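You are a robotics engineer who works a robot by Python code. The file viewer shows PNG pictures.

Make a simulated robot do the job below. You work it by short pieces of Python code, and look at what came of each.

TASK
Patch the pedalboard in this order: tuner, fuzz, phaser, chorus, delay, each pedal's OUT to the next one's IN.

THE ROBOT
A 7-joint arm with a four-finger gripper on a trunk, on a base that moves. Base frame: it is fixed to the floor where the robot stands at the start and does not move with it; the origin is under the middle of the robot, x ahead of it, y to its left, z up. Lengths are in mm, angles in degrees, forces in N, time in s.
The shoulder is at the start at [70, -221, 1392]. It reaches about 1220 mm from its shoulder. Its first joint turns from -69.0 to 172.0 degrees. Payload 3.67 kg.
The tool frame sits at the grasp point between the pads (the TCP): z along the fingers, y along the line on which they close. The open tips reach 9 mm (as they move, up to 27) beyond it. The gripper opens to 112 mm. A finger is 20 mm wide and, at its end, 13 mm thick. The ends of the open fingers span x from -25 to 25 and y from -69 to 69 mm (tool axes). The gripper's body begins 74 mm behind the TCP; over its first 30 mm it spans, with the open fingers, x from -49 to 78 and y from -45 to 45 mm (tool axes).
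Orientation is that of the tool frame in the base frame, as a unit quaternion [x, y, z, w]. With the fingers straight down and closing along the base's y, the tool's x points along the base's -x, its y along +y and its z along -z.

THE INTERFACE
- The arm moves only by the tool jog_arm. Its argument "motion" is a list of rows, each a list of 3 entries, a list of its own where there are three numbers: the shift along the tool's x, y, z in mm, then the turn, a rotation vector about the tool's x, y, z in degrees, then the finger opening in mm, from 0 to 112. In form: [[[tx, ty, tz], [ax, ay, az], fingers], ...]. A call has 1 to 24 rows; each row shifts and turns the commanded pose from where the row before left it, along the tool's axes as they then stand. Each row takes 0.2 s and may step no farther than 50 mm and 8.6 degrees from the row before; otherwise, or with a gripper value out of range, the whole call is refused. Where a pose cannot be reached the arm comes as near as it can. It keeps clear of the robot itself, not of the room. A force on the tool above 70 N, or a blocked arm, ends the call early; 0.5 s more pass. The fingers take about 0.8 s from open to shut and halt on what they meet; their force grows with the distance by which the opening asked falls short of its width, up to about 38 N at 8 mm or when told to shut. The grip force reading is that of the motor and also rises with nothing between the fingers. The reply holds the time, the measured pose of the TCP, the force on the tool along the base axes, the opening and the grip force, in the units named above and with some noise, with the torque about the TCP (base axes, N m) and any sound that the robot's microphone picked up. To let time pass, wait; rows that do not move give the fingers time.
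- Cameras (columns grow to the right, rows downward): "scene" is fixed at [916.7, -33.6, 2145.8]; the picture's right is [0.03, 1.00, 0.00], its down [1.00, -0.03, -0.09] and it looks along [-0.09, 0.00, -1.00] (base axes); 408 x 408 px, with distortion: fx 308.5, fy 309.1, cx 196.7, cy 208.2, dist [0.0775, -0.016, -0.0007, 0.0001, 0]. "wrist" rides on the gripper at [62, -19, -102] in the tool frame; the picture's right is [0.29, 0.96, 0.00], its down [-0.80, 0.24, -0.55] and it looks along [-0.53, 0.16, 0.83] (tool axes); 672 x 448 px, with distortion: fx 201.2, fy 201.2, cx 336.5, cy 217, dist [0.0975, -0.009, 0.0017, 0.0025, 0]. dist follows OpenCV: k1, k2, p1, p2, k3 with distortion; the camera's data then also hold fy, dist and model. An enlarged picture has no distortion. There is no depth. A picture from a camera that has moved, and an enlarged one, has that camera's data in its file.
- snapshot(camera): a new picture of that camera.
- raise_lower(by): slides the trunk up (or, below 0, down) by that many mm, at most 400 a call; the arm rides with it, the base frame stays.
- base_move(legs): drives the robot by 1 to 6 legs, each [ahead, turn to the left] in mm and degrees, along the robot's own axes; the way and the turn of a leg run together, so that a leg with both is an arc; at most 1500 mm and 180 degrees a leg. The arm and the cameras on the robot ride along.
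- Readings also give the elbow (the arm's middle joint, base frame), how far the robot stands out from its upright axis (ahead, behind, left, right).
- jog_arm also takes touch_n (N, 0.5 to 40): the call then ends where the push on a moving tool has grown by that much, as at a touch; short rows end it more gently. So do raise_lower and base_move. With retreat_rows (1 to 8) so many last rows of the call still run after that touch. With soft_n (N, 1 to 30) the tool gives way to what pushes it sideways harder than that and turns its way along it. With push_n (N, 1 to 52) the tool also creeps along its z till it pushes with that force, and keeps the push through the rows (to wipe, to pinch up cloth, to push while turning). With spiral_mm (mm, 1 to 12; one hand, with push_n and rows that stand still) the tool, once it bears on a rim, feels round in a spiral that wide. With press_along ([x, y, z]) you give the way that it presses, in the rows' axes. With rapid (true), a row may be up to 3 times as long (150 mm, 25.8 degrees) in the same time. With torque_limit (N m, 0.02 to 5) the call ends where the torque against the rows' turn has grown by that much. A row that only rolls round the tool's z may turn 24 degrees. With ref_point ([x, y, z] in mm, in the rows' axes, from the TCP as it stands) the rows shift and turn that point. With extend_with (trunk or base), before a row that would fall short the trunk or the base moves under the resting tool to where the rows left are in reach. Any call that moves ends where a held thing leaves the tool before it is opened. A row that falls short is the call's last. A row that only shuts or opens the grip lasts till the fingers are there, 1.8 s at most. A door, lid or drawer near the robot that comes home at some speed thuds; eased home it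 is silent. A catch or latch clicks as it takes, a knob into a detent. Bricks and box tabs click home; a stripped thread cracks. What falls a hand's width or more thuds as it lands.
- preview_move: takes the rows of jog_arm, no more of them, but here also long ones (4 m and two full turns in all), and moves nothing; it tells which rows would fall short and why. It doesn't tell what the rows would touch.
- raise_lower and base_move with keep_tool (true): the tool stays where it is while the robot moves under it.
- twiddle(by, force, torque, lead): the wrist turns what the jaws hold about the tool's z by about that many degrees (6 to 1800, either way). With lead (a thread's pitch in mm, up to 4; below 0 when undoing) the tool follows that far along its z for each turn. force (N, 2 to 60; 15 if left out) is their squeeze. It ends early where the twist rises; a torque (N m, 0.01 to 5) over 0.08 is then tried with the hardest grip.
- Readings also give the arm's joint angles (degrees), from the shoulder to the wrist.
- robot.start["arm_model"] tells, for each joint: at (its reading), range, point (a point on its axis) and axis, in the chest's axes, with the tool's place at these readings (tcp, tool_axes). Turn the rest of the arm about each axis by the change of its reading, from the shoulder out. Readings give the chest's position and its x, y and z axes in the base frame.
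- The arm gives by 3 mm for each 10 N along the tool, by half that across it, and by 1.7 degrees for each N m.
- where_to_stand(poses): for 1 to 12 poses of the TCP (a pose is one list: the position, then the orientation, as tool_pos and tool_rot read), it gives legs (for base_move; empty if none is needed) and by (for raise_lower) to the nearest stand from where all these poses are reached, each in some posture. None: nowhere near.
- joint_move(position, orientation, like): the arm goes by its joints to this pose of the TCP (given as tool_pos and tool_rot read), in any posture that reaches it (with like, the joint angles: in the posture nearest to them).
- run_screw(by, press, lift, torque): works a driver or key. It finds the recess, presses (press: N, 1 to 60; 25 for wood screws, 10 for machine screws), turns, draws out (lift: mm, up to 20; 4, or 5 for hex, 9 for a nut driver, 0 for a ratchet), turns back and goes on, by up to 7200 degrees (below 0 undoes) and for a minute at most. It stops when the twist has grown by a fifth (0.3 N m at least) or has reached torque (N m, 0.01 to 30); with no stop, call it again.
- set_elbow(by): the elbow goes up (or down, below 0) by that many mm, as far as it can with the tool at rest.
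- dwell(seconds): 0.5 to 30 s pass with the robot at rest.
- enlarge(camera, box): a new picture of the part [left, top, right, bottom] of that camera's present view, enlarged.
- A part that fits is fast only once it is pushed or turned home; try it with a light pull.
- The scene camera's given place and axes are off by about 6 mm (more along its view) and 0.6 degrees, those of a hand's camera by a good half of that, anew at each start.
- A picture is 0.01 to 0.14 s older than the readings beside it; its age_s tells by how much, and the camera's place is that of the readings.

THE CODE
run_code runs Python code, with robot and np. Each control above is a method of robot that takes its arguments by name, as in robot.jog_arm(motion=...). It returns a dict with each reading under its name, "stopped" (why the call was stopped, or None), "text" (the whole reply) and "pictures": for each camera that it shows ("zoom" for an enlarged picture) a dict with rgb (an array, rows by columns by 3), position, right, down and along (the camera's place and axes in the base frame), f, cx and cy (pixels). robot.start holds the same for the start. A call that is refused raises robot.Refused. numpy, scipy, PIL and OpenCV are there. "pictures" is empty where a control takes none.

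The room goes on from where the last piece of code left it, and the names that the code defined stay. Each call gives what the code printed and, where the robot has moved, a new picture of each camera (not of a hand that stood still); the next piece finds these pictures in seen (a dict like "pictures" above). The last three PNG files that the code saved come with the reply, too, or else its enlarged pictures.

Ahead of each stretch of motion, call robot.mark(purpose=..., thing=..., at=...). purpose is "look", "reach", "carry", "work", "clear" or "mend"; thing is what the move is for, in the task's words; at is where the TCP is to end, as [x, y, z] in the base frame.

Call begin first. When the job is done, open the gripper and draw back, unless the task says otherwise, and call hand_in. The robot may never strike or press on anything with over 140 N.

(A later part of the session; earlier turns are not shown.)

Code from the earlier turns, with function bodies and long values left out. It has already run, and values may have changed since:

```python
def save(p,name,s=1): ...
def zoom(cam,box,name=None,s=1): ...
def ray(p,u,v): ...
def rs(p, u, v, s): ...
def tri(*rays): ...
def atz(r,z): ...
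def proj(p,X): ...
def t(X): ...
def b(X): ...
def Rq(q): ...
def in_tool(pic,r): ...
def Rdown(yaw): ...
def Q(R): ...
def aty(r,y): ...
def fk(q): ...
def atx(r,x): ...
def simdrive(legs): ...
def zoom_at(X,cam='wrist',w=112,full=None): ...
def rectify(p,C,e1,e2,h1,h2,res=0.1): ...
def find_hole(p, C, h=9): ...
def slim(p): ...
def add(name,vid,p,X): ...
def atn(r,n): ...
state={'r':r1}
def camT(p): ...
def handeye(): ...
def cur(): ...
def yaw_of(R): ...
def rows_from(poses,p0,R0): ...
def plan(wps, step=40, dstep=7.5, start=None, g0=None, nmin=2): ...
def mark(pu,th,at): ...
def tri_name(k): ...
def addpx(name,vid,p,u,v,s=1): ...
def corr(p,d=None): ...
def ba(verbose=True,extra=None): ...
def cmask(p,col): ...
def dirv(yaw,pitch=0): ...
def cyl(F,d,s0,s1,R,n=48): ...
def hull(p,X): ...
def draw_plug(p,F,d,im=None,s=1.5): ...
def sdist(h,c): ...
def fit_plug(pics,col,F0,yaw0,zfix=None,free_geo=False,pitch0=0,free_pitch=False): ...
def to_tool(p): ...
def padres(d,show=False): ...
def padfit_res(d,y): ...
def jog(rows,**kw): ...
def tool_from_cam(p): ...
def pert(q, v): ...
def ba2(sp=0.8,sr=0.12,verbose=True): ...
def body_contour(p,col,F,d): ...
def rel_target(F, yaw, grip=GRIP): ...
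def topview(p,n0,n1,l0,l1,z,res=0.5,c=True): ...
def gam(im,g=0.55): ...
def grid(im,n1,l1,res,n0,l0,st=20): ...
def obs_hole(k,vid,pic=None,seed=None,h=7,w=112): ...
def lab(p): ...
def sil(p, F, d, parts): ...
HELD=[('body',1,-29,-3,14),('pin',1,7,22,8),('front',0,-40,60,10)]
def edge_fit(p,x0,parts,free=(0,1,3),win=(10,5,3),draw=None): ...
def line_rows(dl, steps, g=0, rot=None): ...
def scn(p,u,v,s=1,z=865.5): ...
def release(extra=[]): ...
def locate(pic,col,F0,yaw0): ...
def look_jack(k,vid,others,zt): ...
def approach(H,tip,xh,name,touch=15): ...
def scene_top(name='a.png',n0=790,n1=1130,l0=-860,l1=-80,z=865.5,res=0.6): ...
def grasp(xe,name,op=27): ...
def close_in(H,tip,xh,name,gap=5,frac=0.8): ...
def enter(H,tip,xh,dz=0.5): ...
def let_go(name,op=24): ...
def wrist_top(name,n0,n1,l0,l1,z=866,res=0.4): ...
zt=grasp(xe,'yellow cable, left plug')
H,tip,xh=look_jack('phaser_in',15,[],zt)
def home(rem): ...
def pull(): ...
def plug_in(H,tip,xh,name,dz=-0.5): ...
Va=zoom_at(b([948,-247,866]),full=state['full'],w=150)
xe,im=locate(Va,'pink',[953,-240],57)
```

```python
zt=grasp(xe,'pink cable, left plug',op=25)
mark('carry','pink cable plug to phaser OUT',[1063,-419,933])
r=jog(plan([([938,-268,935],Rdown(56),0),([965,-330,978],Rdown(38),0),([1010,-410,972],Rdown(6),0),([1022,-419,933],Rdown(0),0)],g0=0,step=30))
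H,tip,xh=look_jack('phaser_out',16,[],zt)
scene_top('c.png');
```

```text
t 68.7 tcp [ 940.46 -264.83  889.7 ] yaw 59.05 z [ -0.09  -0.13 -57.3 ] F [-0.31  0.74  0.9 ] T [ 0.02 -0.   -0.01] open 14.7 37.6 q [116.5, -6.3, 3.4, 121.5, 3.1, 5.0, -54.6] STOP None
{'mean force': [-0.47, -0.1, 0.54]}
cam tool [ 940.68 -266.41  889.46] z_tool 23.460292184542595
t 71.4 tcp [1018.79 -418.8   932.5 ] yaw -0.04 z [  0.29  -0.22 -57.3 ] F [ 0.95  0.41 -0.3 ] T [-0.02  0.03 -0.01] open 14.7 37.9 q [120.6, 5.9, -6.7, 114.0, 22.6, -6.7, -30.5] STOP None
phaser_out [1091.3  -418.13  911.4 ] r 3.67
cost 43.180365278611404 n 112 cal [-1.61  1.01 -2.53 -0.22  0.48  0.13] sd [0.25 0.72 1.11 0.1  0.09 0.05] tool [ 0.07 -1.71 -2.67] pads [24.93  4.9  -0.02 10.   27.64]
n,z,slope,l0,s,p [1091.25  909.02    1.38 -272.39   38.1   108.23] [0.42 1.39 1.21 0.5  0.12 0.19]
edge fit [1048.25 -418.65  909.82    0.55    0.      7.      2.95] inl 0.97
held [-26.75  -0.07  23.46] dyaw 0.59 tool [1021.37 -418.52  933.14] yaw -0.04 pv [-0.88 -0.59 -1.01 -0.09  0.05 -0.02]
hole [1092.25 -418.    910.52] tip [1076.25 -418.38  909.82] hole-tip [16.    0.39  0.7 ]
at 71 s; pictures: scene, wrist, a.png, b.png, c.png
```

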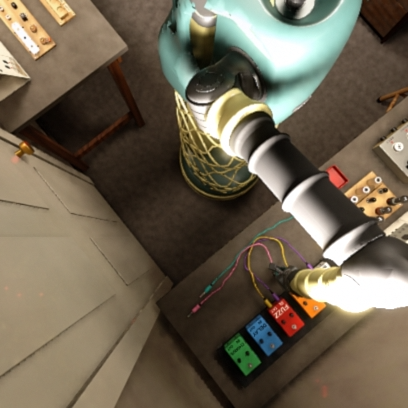

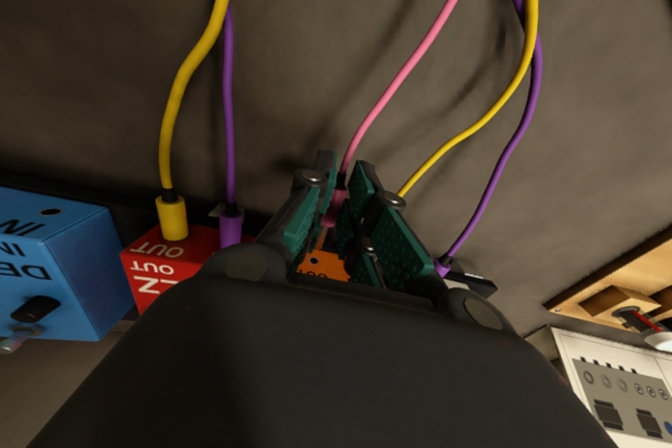

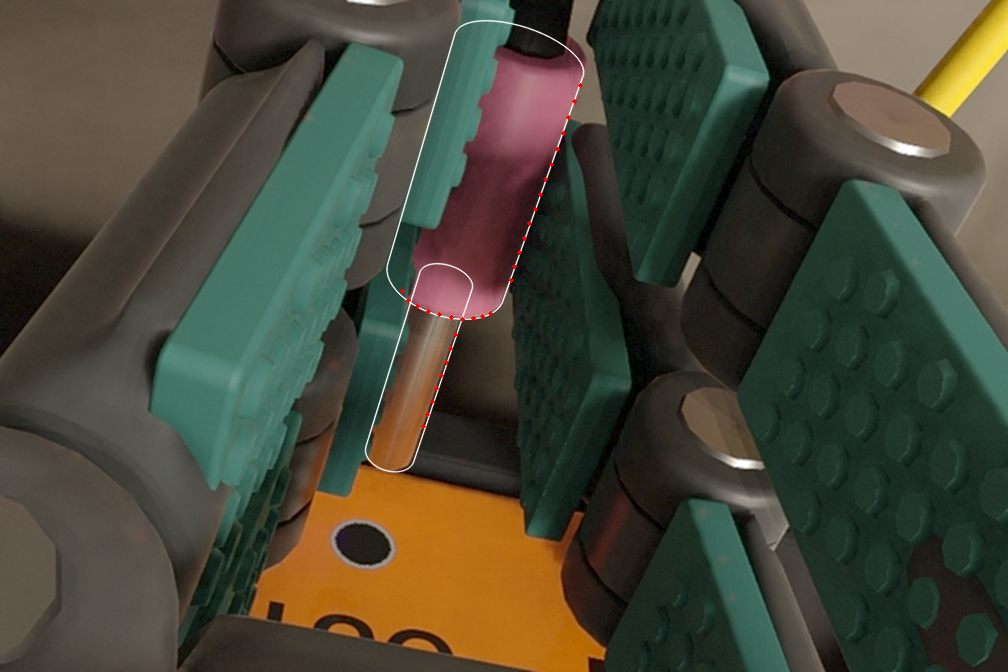

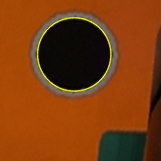

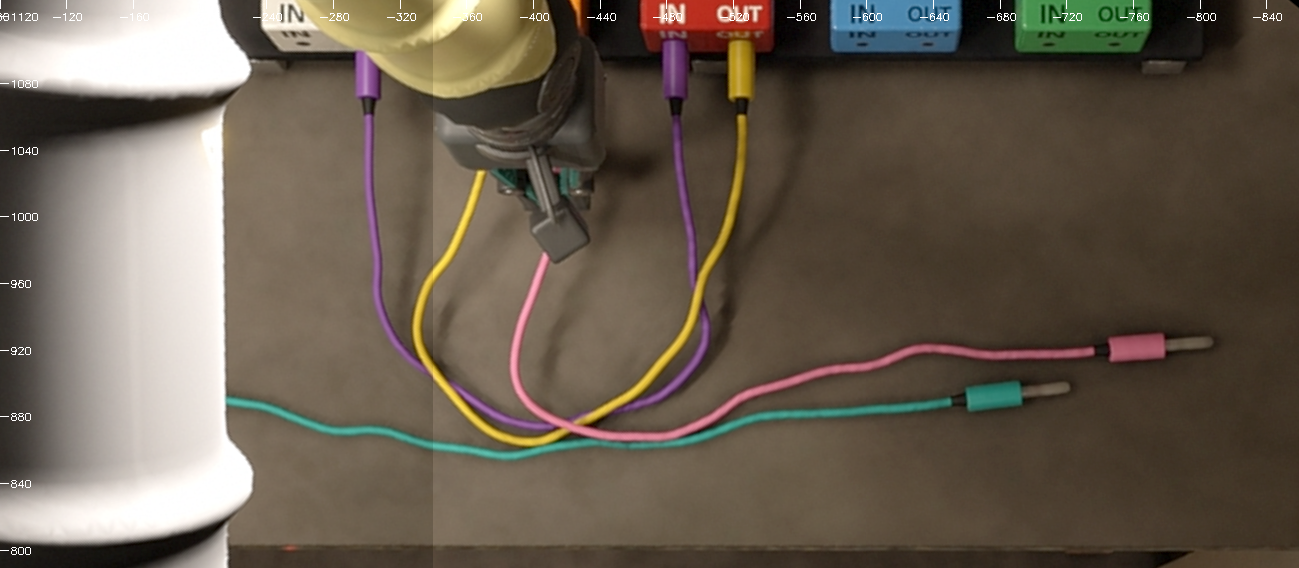

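```python
r=plug_in(H,tip,xh,'pink plug into phaser OUT',dz=-0.5)
scene_top('b.png');
```

```text
t 73.2 tcp [1047.33 -418.94  934.6 ] yaw 0.21 z [  0.18  -0.18 -57.3 ] F [-2.43 -0.53  2.5 ] T [-0.03 -0.07  0.01] open 14.7 37.8 q [119.9, 4.2, -7.5, 110.4, 24.7, -10.2, -31.4] STOP None
to seat [15.46  0.53 -1.9 ]
t 74.5 tcp [1063.21 -418.8   935.  ] yaw -0.04 z [ -0.61   0.33 -57.3 ] F [-15.71  -0.9    2.1 ] T [-0.01  0.2   0.03] open 14.7 37.7 q [119.2, 3.4, -8.1, 107.6, 24.6, -13.7, -30.5] STOP None
{'heard': 'snap'}
to seat [-0.42  0.39 -2.3 ]
t 75.2 tcp [1062.97 -418.62  934.6 ] yaw -0.15 z [ -0.22   0.07 -57.3 ] F [ 3.91 -0.49 -1.9 ] T [ 0.01  0.11 -0.08] open 14.7 37.8 q [119.5, 3.6, -7.9, 108.2, 24.6, -12.6, -30.6] STOP None
moved [-0.24  0.18 -0.4 ]
at 75 s; pictures: scene, wrist, a.png, b.png
```

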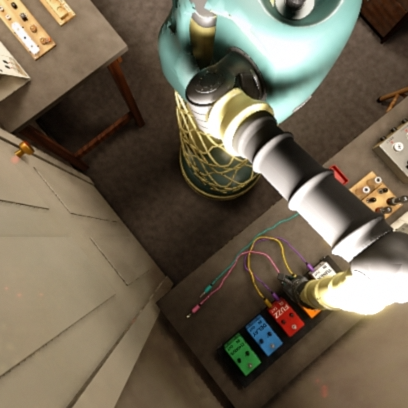

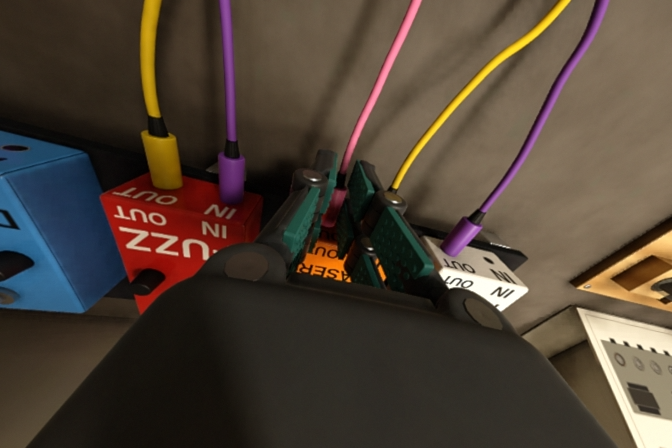

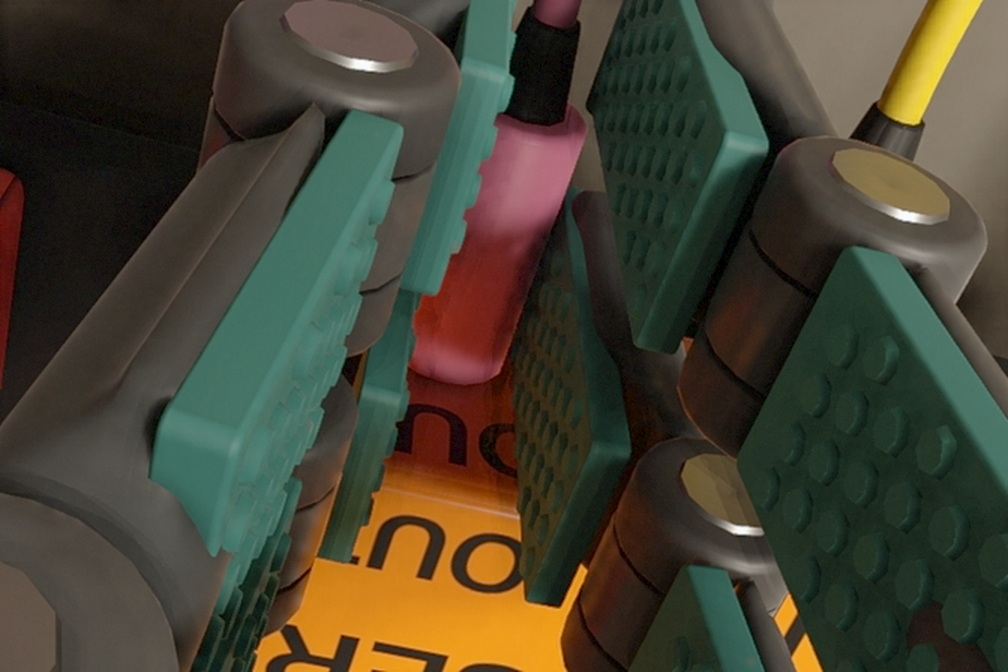

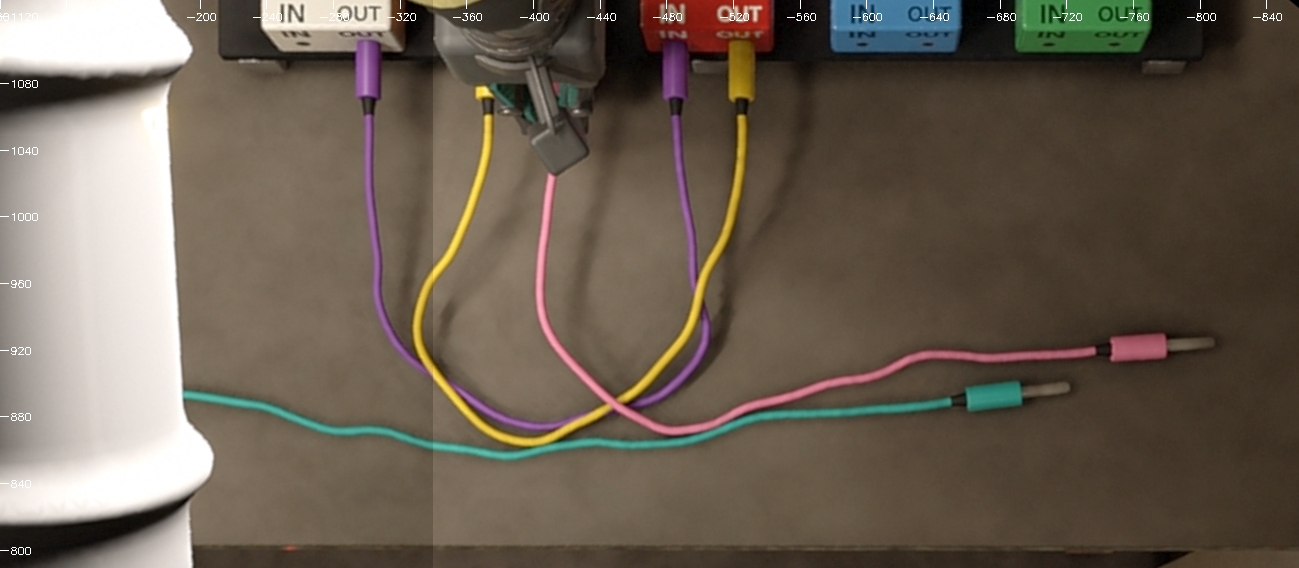

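```python
r=let_go('pink plug in phaser OUT')
mark('reach','pink cable, right plug',[921,-751,888])
r=jog(plan([([1055,-422,975],Rdown(-4),26),([985,-590,982],Rdown(-46),30),([925,-738,950],Rdown(-83),30),([921,-751,927],Rdown(-86),30)],g0=24))
Va=zoom_at(b([922,-775,866]),full=state['full'],w=150)
xe,im=locate(Va,'pink',[922.5,-779],-86);save(im,'a.png')
wrist_top('b.png',860,980,-830,-650,res=0.2)
```

```text
t 76.2 tcp [1062.94 -417.84  944.3 ] yaw -0.15 z [ -0.22   0.07 -57.3 ] F [-0.73 -0.45  0.2 ] T [0.03 0.02 0.  ] open 24.0 0.0 q [120.6, 3.5, -8.0, 109.0, 24.4, -13.0, -30.4] STOP None
t 79.6 tcp [ 920.48 -752.79  925.9 ] yaw -85.61 z [  0.2    0.11 -57.3 ] F [0.76 1.31 0.3 ] T [-0.01  0.06 -0.03] open 29.7 0.0 q [120.0, 26.8, -31.0, 105.2, 51.7, -19.1, -1.8] STOP None
plug pink front [ 923.8 -777.3  866. ] yaw -85.91 pitch -0.00 R 7.00 Lb 30.00 inliers 0.55
edge fit [ 923.99 -777.45  866.    -86.03    0.      7.18    2.95] inl 0.97
in tool [-25.14   0.93  59.98] dyaw -0.37 cam tool [ 920.91 -752.51  925.99]
at 80 s; pictures: scene, wrist, a.png, b.png
```

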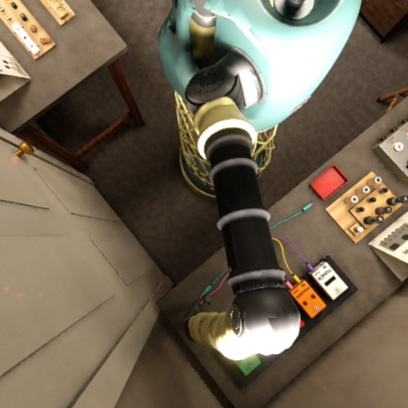

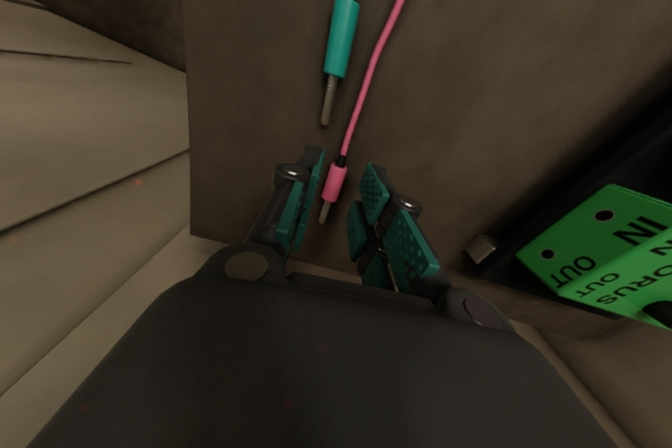

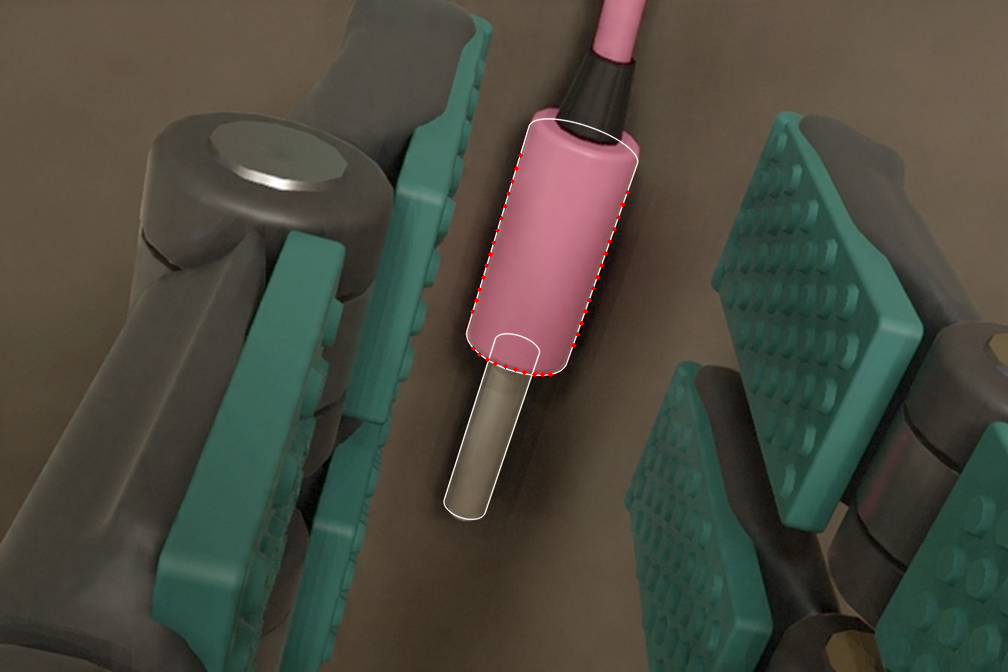

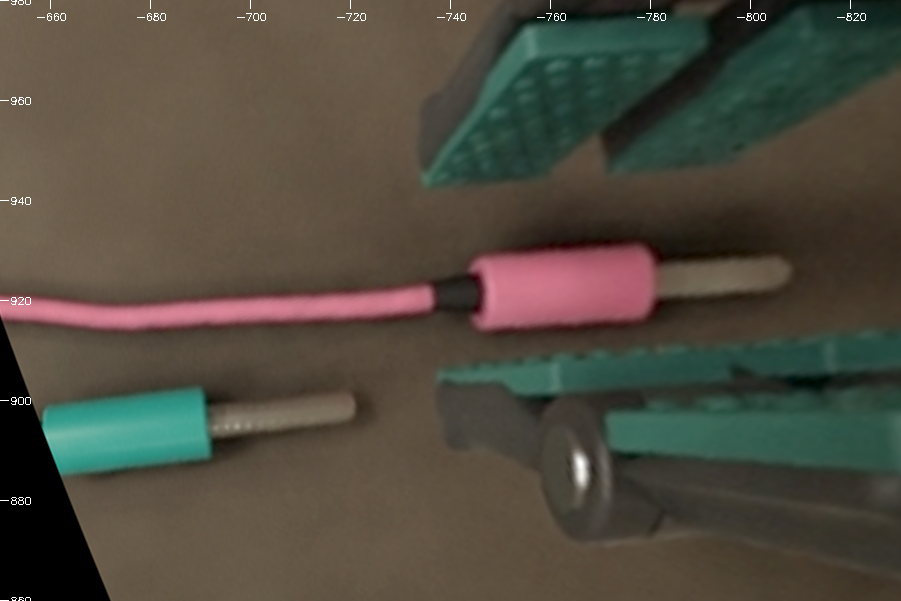

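```python
zt=grasp(xe,'pink cable, right plug',op=25)
mark('carry','pink cable plug to chorus IN',[1063,-705,933])
r=jog(plan([([925,-750,918],Rdown(-84),0),([970,-725,942],Rdown(-42),0),([1010,-707,936],Rdown(-5),0),([1022,-705,933],Rdown(0),0)],g0=0,step=30))
H,tip,xh=look_jack('chorus_in',17,[],zt)
scene_top('c.png');
```

```text
t 82.4 tcp [ 920.61 -747.71  889.5 ] yaw -86.37 z [ -0.2   -0.11 -57.3 ] F [ 0.24  0.32 -0.3 ] T [ 0.02 -0.05  0.03] open 14.5 37.9 q [116.3, 28.3, -27.9, 103.4, 52.5, -16.8, -1.3] STOP None
{'mean force': [0.32, -0.08, 0.24]}
cam tool [ 921.41 -748.38  889.79] z_tool 23.7941516481186
t 85.7 tcp [1023.6  -706.74  932.7 ] yaw -0.04 z [  0.22  -0.07 -57.3 ] F [-0.8   1.25 -0.4 ] T [-0.04 -0.02  0.02] open 14.5 38.0 q [120.3, 26.7, -20.5, 98.1, 15.8, -19.4, -47.4] STOP None
chorus_in [1090.97 -704.8   909.68] r 3.70
cost 43.68996307975937 n 114 cal [-1.6   1.   -2.57 -0.22  0.48  0.13] sd [0.25 0.72 1.11 0.1  0.09 0.05] tool [ 0.1  -1.71 -2.7 ] pads [24.93  4.9  -0.01 10.   27.66]
n,z,slope,l0,s,p [1091.2   909.16    1.3  -272.45   38.08  108.18] [0.4  1.37 1.19 0.49 0.12 0.17]
edge fit [1050.28 -706.63  909.47   -0.27    0.      7.      2.95] inl 0.78
held [-26.4    0.15  23.79] dyaw -0.20 tool [1023.88 -706.76  933.26] yaw -0.08 pv [-0.2  -0.33 -0.25 -0.03  0.01 -0.01]
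hole [1091.14 -704.77  909.53] tip [1078.28 -706.76  909.47] hole-tip [12.86  1.99  0.06]
at 86 s; pictures: scene, wrist, a.png, b.png, c.png
```

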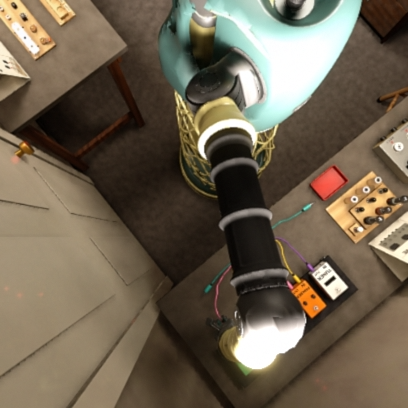

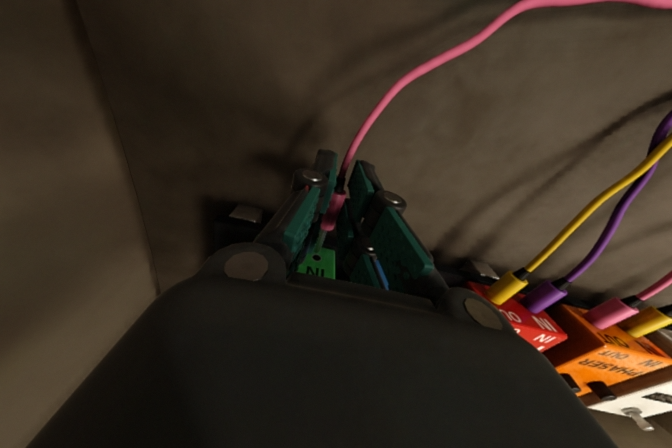

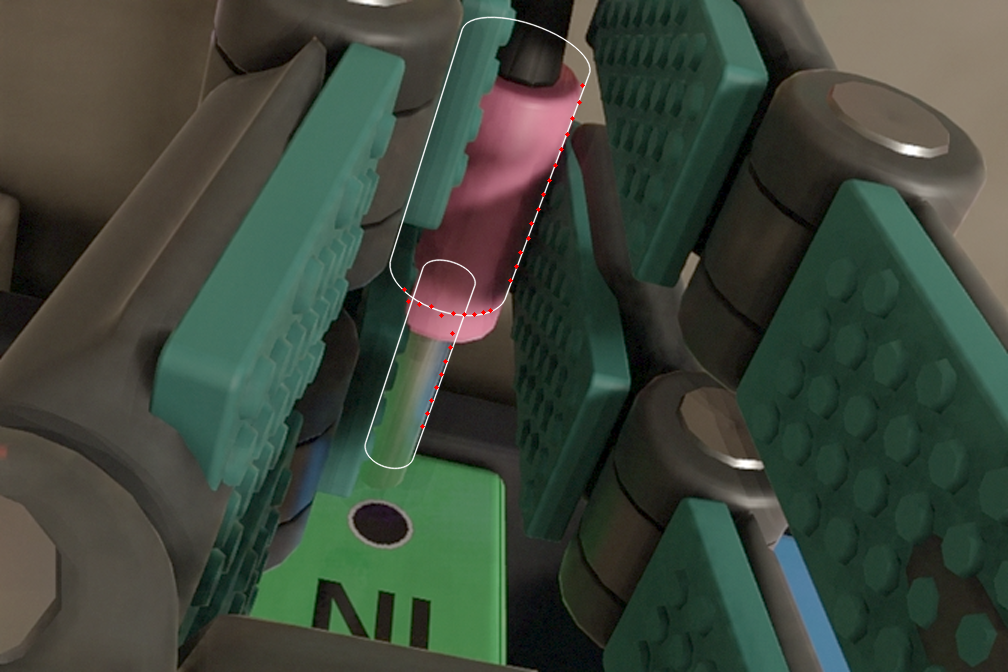

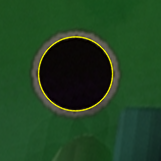

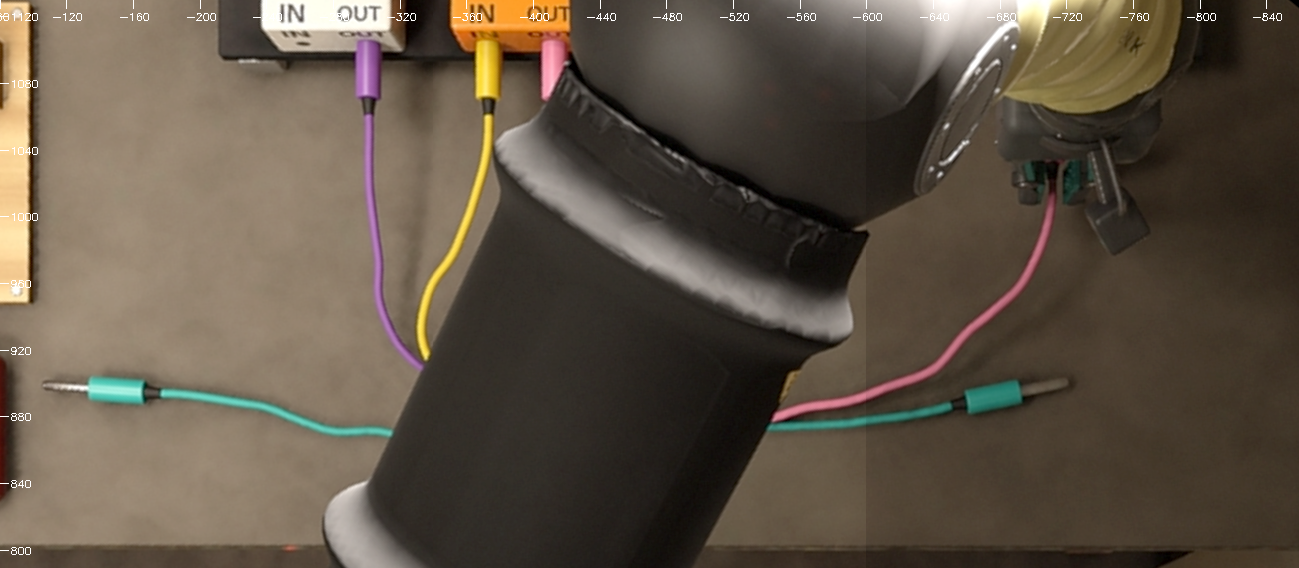

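```python
def refit(H,zt,x0):
    g=zoom('wrist',[260,180,410,280]);o,R=tool_from_cam(g);F=t(o+R@[x0,0,zt]);xh,im=edge_fit(g,[*F,yaw_of(R),0],HELD,win=(8,5,3))
    print('held',R.T@(b(xh[:3])-o),'dyaw %.2f'%(xh[3]-yaw_of(R)));tip=t(b(xh[:3])+28*dirv(xh[3]));print('hole-tip',H-tip);save(im,'a.png');return tip,xh
tip,xh=refit(H,23.3,-30.3)
```

```text
edge fit [1054.03 -706.72  909.96   -0.26    0.      7.      2.95] inl 0.81
held [-30.15   0.07  23.3 ] dyaw -0.19
hole-tip [ 9.11  2.08 -0.44]
at 86 s; pictures: a.png
```

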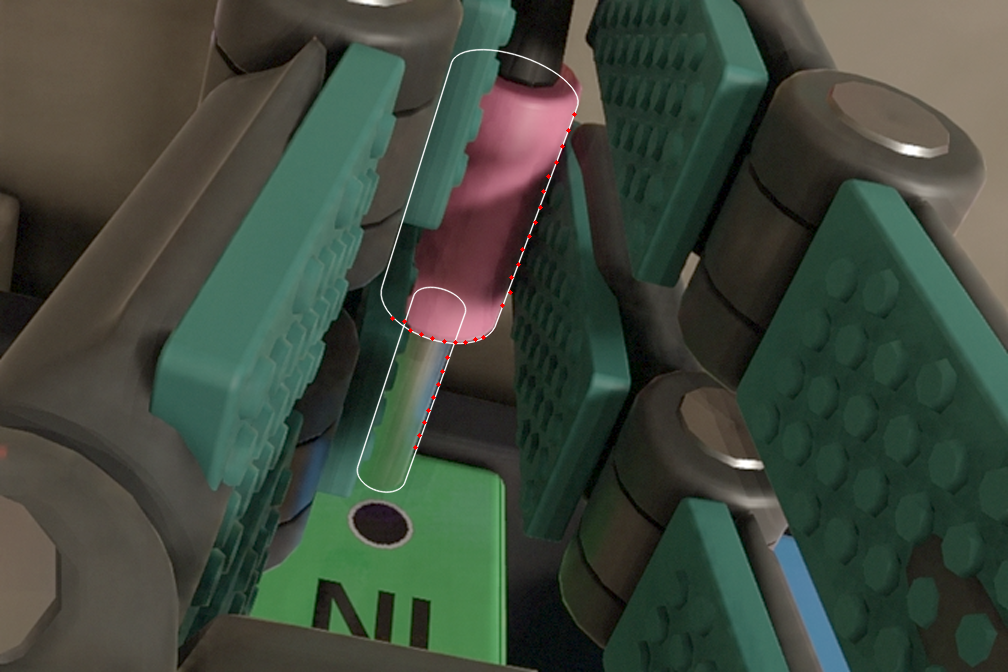

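```python
r=plug_in(H,tip,xh,'pink plug into chorus IN',dz=0.4)
scene_top('b.png');
```

```text
t 87.2 tcp [1041.07 -704.54  932.3 ] yaw 0.07 z [ -0.22   0.07 -57.3 ] F [-3.77  2.65 -1.2 ] T [0.04 0.17 0.12] open 14.5 37.6 q [119.2, 25.6, -20.0, 95.7, 15.9, -21.4, -46.2] STOP None
to seat [19.64 -0.12  0.36]
t 88.7 tcp [1060.23 -704.41  933.9 ] yaw -0.26 z [ -0.47   0.04 -57.3 ] F [-21.82   0.52   3.6 ] T [0.04 0.25 0.  ] open 14.5 37.5 q [117.5, 24.1, -19.9, 92.7, 17.5, -23.9, -45.8] STOP None
{'heard': 'snap'}
to seat [ 0.47 -0.25 -1.24]
t 89.3 tcp [1060.01 -704.36  933.4 ] yaw -0.04 z [  0.07  -0.15 -57.3 ] F [ 0.3  -3.38  1.1 ] T [-0.08 -0.02 -0.11] open 14.5 38.1 q [118.0, 24.5, -19.9, 93.5, 17.5, -22.7, -46.0] STOP None
moved [-0.22  0.04 -0.5 ]
at 89 s; pictures: scene, wrist, a.png, b.png
```

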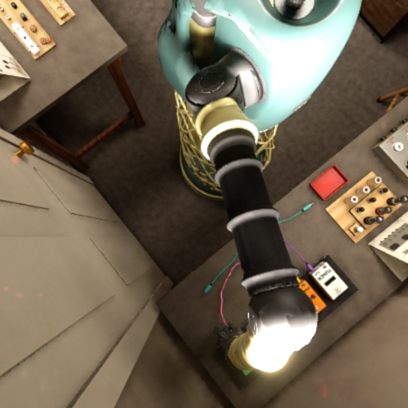

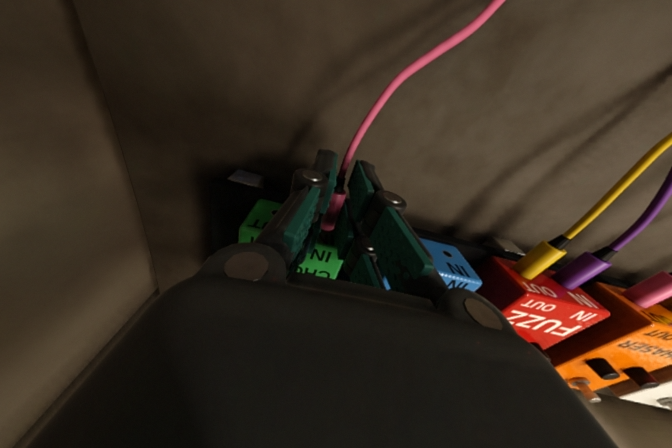

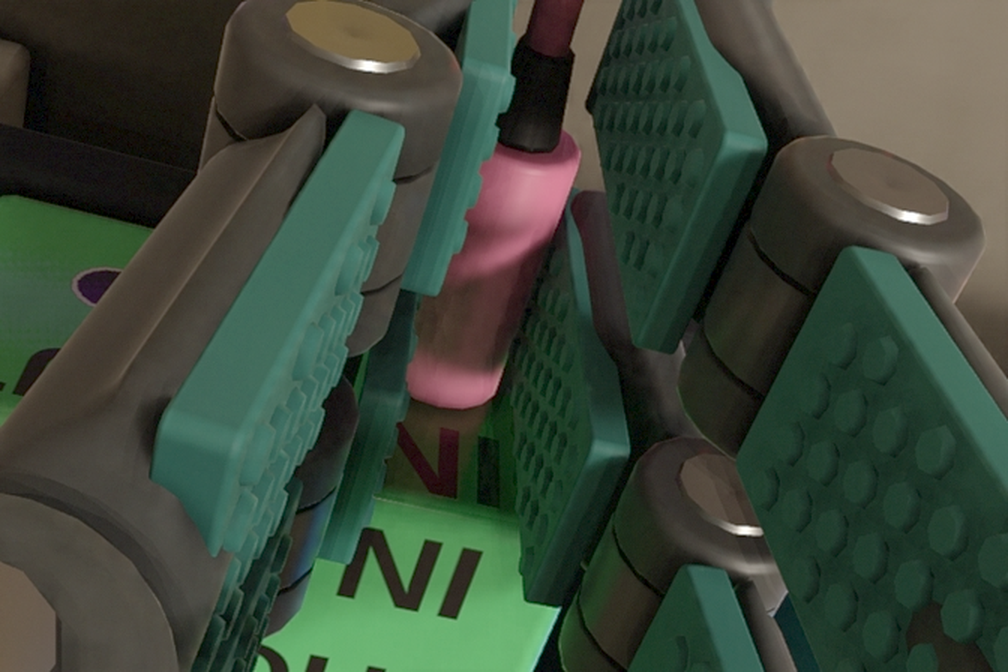

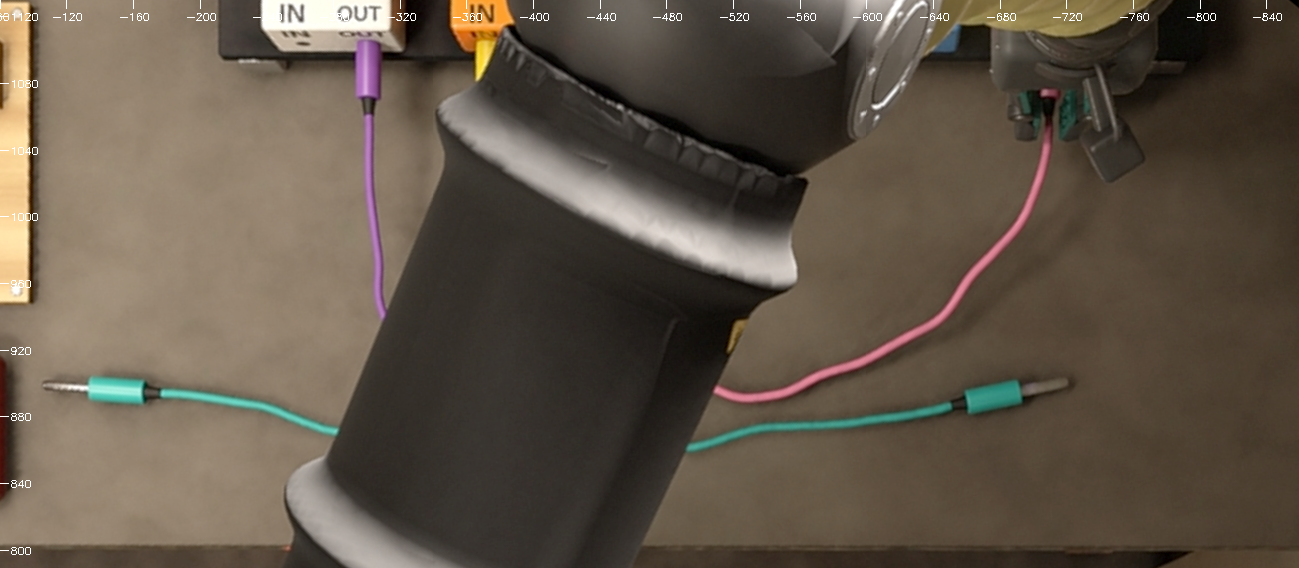

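```python
r=jog([[[2.5,-0.6,0],[0,0,0],0]])
assert t(r['tool_pos'])[0]>1058.7 and t(r['contact_force'])[0]>1.5
r=let_go('pink plug in chorus IN')
mark('reach','teal cable, right plug',[890,-665,888])
r=jog(plan([([1052,-704,972],Rdown(-4),26),([965,-682,975],Rdown(-44),30),([895,-666,950],Rdown(-77),30),([890,-664,927],Rdown(-80),30)],g0=24))
Va=zoom_at(b([894,-688,866]),full=state['full'],w=150)
xe,im=locate(Va,'teal',[895,-692],-80);save(im,'a.png')
wrist_top('b.png',830,980,-750,-560,res=0.25)
```

```text
t 89.7 tcp [1059.95 -704.44  933.4 ] yaw 0.07 z [  0.11  -0.04 -57.3 ] F [ 6.44  1.48 -3.9 ] T [0.05 0.09 0.07] open 14.5 38.0 q [118.2, 24.7, -19.9, 93.7, 17.3, -22.6, -46.2] STOP None
t 90.8 tcp [1055.79 -704.27  942.  ] yaw 0.07 z [  0.04   0.11 -57.3 ] F [0.38 0.34 0.4 ] T [-0.02 -0.01  0.  ] open 23.4 0.1 q [119.2, 24.5, -20.3, 94.3, 17.1, -23.1, -46.2] STOP None
t 94.0 tcp [ 892.17 -663.84  925.  ] yaw -79.91 z [  0.26   0.02 -57.3 ] F [ 0.32 -0.24 -0.4 ] T [-0.02 -0.01 -0.07] open 29.2 0.0 q [124.9, 29.1, -24.1, 116.2, 51.5, -6.0, -7.8] STOP None
plug teal front [ 895.02 -690.47  866.  ] yaw -78.54 pitch -0.00 R 7.00 Lb 30.00 inliers 0.80
edge fit [ 895.18 -690.69  866.    -78.3     0.      7.25    2.95] inl 0.97
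in tool [-26.88  -0.65  59.77] dyaw 1.64 cam tool [ 890.87 -664.04  925.73]
at 94 s; pictures: scene, wrist, a.png, b.png
```

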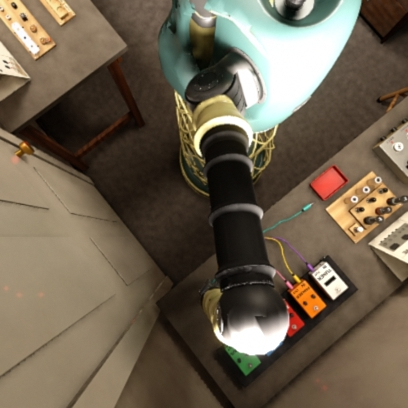

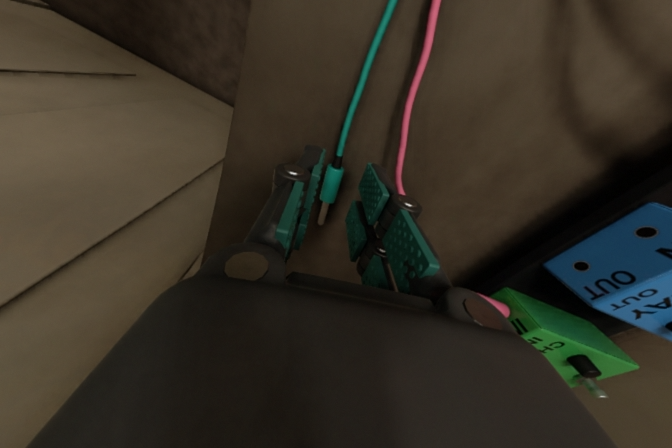

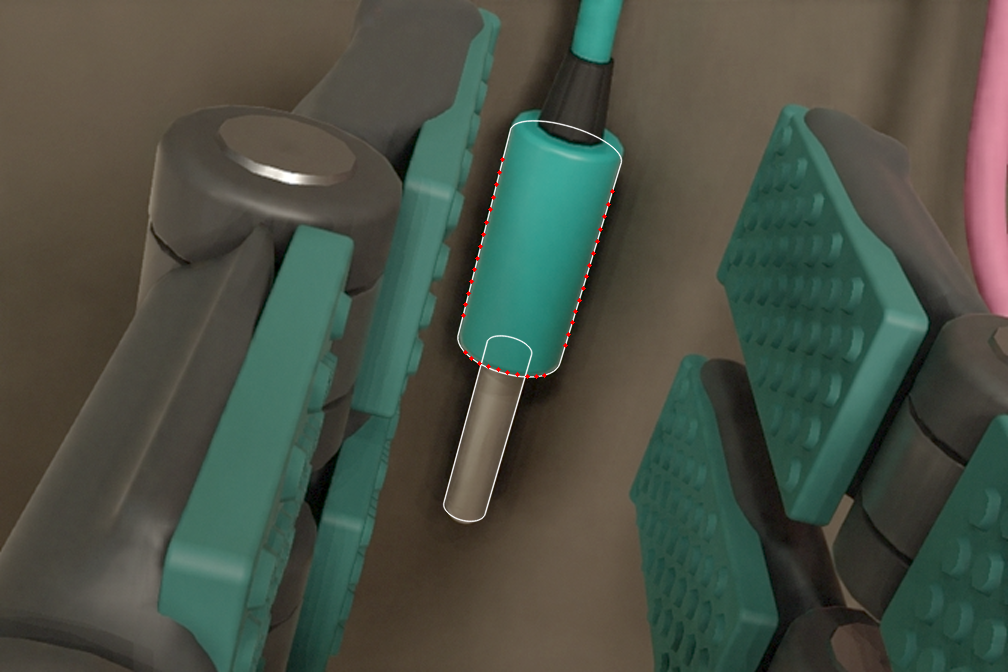

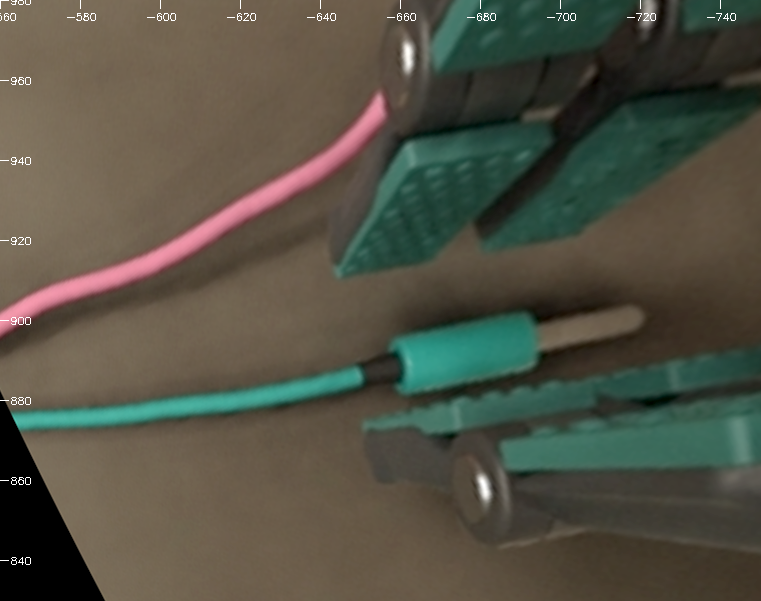

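```python
zt=grasp(xe,'teal cable, right plug',op=25)
mark('carry','teal cable plug to chorus OUT',[1063,-743,933])
r=jog(plan([([893,-685,912],Rdown(-77),0),([922,-755,932],Rdown(-56),0),([985,-756,936],Rdown(-16),0),([1021,-743,933],Rdown(0),0)],g0=0,step=28))
H,tip,xh=look_jack('chorus_out',18,[],zt)
scene_top('c.png');
```

```text
t 96.1 tcp [ 888.51 -662.54  888.4 ] yaw -78.09 z [  0.1    0.06 -57.3 ] F [-0.81 -0.39  0.4 ] T [ 0.    0.   -0.02] open 14.4 37.8 q [121.4, 32.6, -20.5, 114.2, 50.1, -2.8, -9.3] STOP None
{'mean force': [-0.19, 0.22, 0.21]}
cam tool [ 889.4  -662.45  888.21] z_tool 22.214056303945654
t 99.1 tcp [1022.6  -742.45  933.2 ] yaw -0.04 z [ -0.11  -0.33 -57.3 ] F [ 0.24 -0.18 -0.5 ] T [ 0.02 -0.01 -0.03] open 14.4 37.4 q [119.8, 28.6, -21.9, 95.0, 15.0, -21.5, -48.6] STOP None
chorus_out [1090.89 -742.57  910.21] r 3.67
cost 44.82385602636787 n 116 cal [-1.58  0.98 -2.6  -0.23  0.47  0.13] sd [0.25 0.72 1.11 0.1  0.09 0.05] tool [ 0.14 -1.7  -2.71] pads [24.94  4.9   0.   10.01 27.68]
n,z,slope,l0,s,p [1091.15  909.32    1.15 -272.53   38.06  108.13] [0.38 1.36 1.16 0.47 0.11 0.16]
edge fit [1052.4  -743.36  911.73   -0.18    0.      7.      2.95] inl 0.84
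held [-29.1   -0.22  22.21] dyaw -0.17 tool [1023.37 -742.95  934.02] yaw -0.01 pv [-0.33 -0.46 -0.4  -0.04  0.01 -0.02]
hole [1091.2  -742.53  909.91] tip [1080.4  -743.45  911.73] hole-tip [10.8   0.92 -1.82]
at 99 s; pictures: scene, wrist, a.png, b.png, c.png
```

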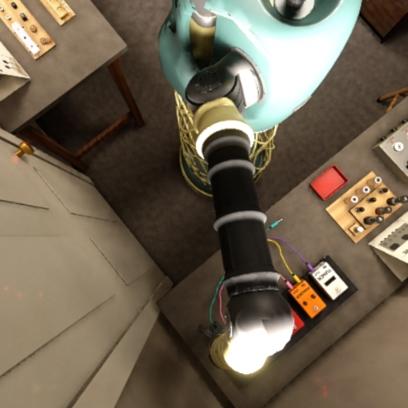

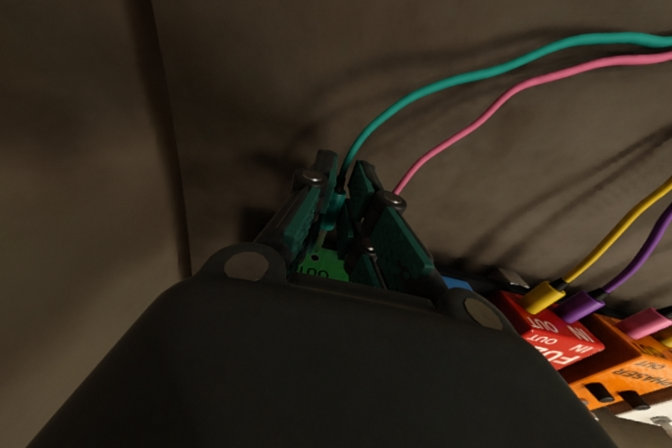

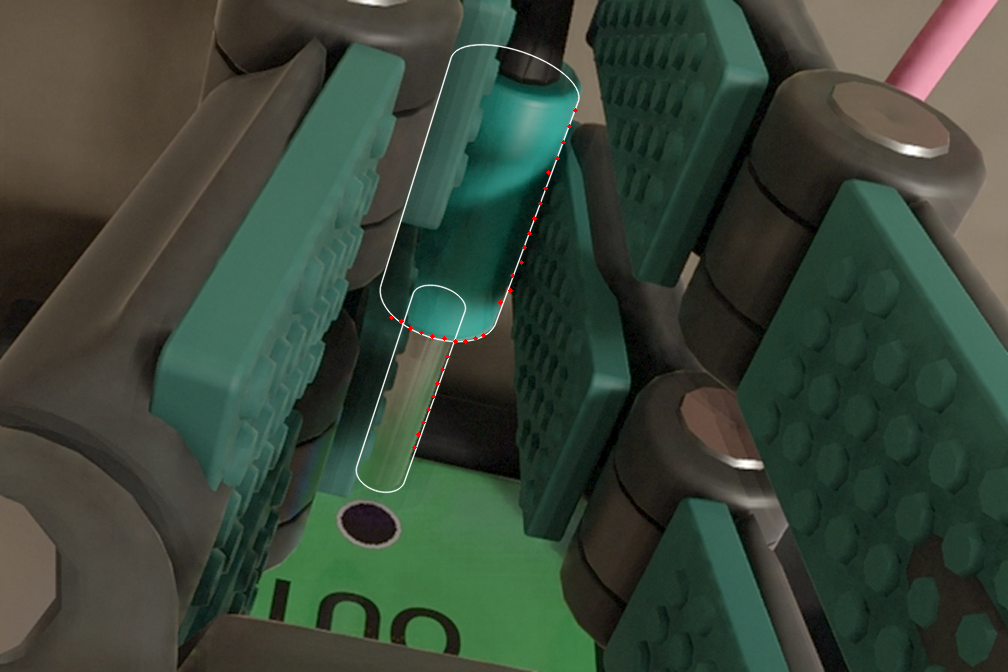

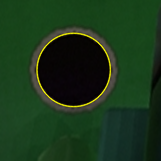

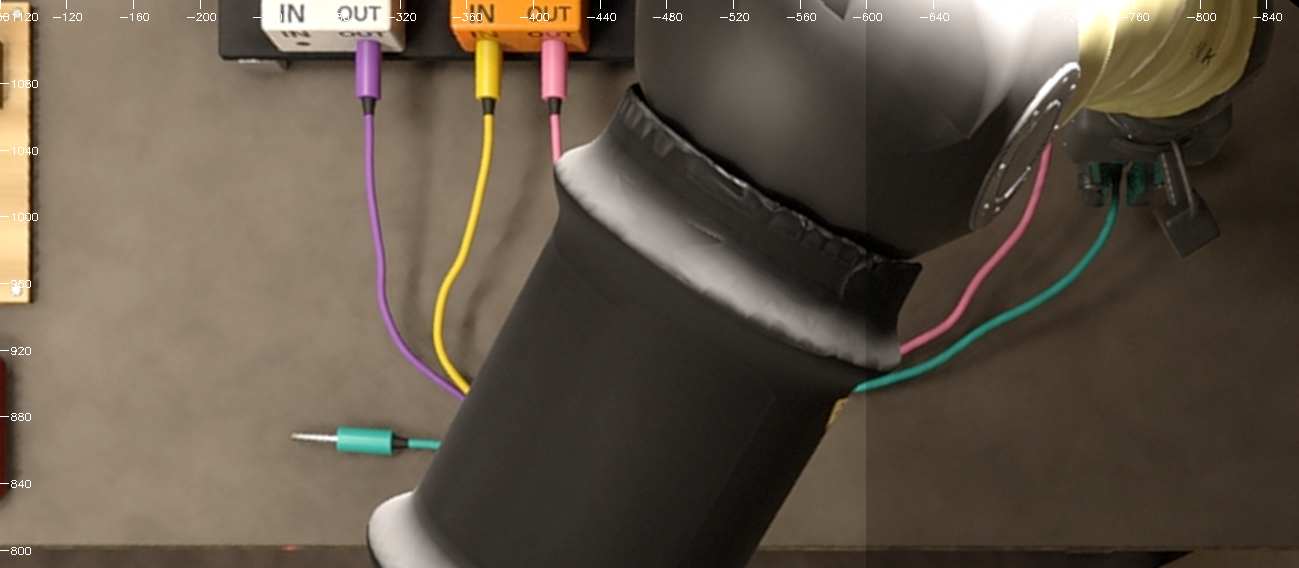

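```python
def pull():
    r0=state['r'];F=t(r0['contact_force'])[0];d_=(-F+4.5)*0.47
    r=jog([[[d_/2,0,0],[0,0,0],0]]*2);print('moved',t(r['tool_pos'])-t(r0['tool_pos']));return r
r=plug_in(H,tip,xh,'teal plug into chorus OUT',dz=1.3)
scene_top('b.png');
```

```text
t 100.7 tcp [1042.57 -741.93  933.6 ] yaw -0.04 z [ -0.11  -0.33 -57.3 ] F [-3.33  0.42 -0.1 ] T [-0.02  0.01  0.  ] open 14.4 38.1 q [118.4, 27.7, -21.2, 92.4, 15.3, -23.3, -47.4] STOP None
to seat [18.83  0.39 -0.92]
t 102.2 tcp [1061.17 -741.86  934.3 ] yaw -0.04 z [ -0.8   -0.21 -57.29] F [-20.15   4.16   2.2 ] T [0.09 0.25 0.11] open 14.4 38.1 q [116.8, 26.7, -20.8, 89.1, 15.2, -26.3, -46.0] STOP None
{'heard': 'snap'}
to seat [ 0.23  0.33 -1.62]
t 103.1 tcp [1060.95 -741.82  933.9 ] yaw -0.04 z [ -0.    -0.36 -57.3 ] F [ 2.45  0.89 -1.5 ] T [0.02 0.03 0.02] open 14.4 37.4 q [117.6, 27.2, -20.8, 90.2, 15.1, -24.9, -46.3] STOP None
moved [-0.22  0.04 -0.4 ]
at 103 s; pictures: scene, wrist, a.png, b.png
```

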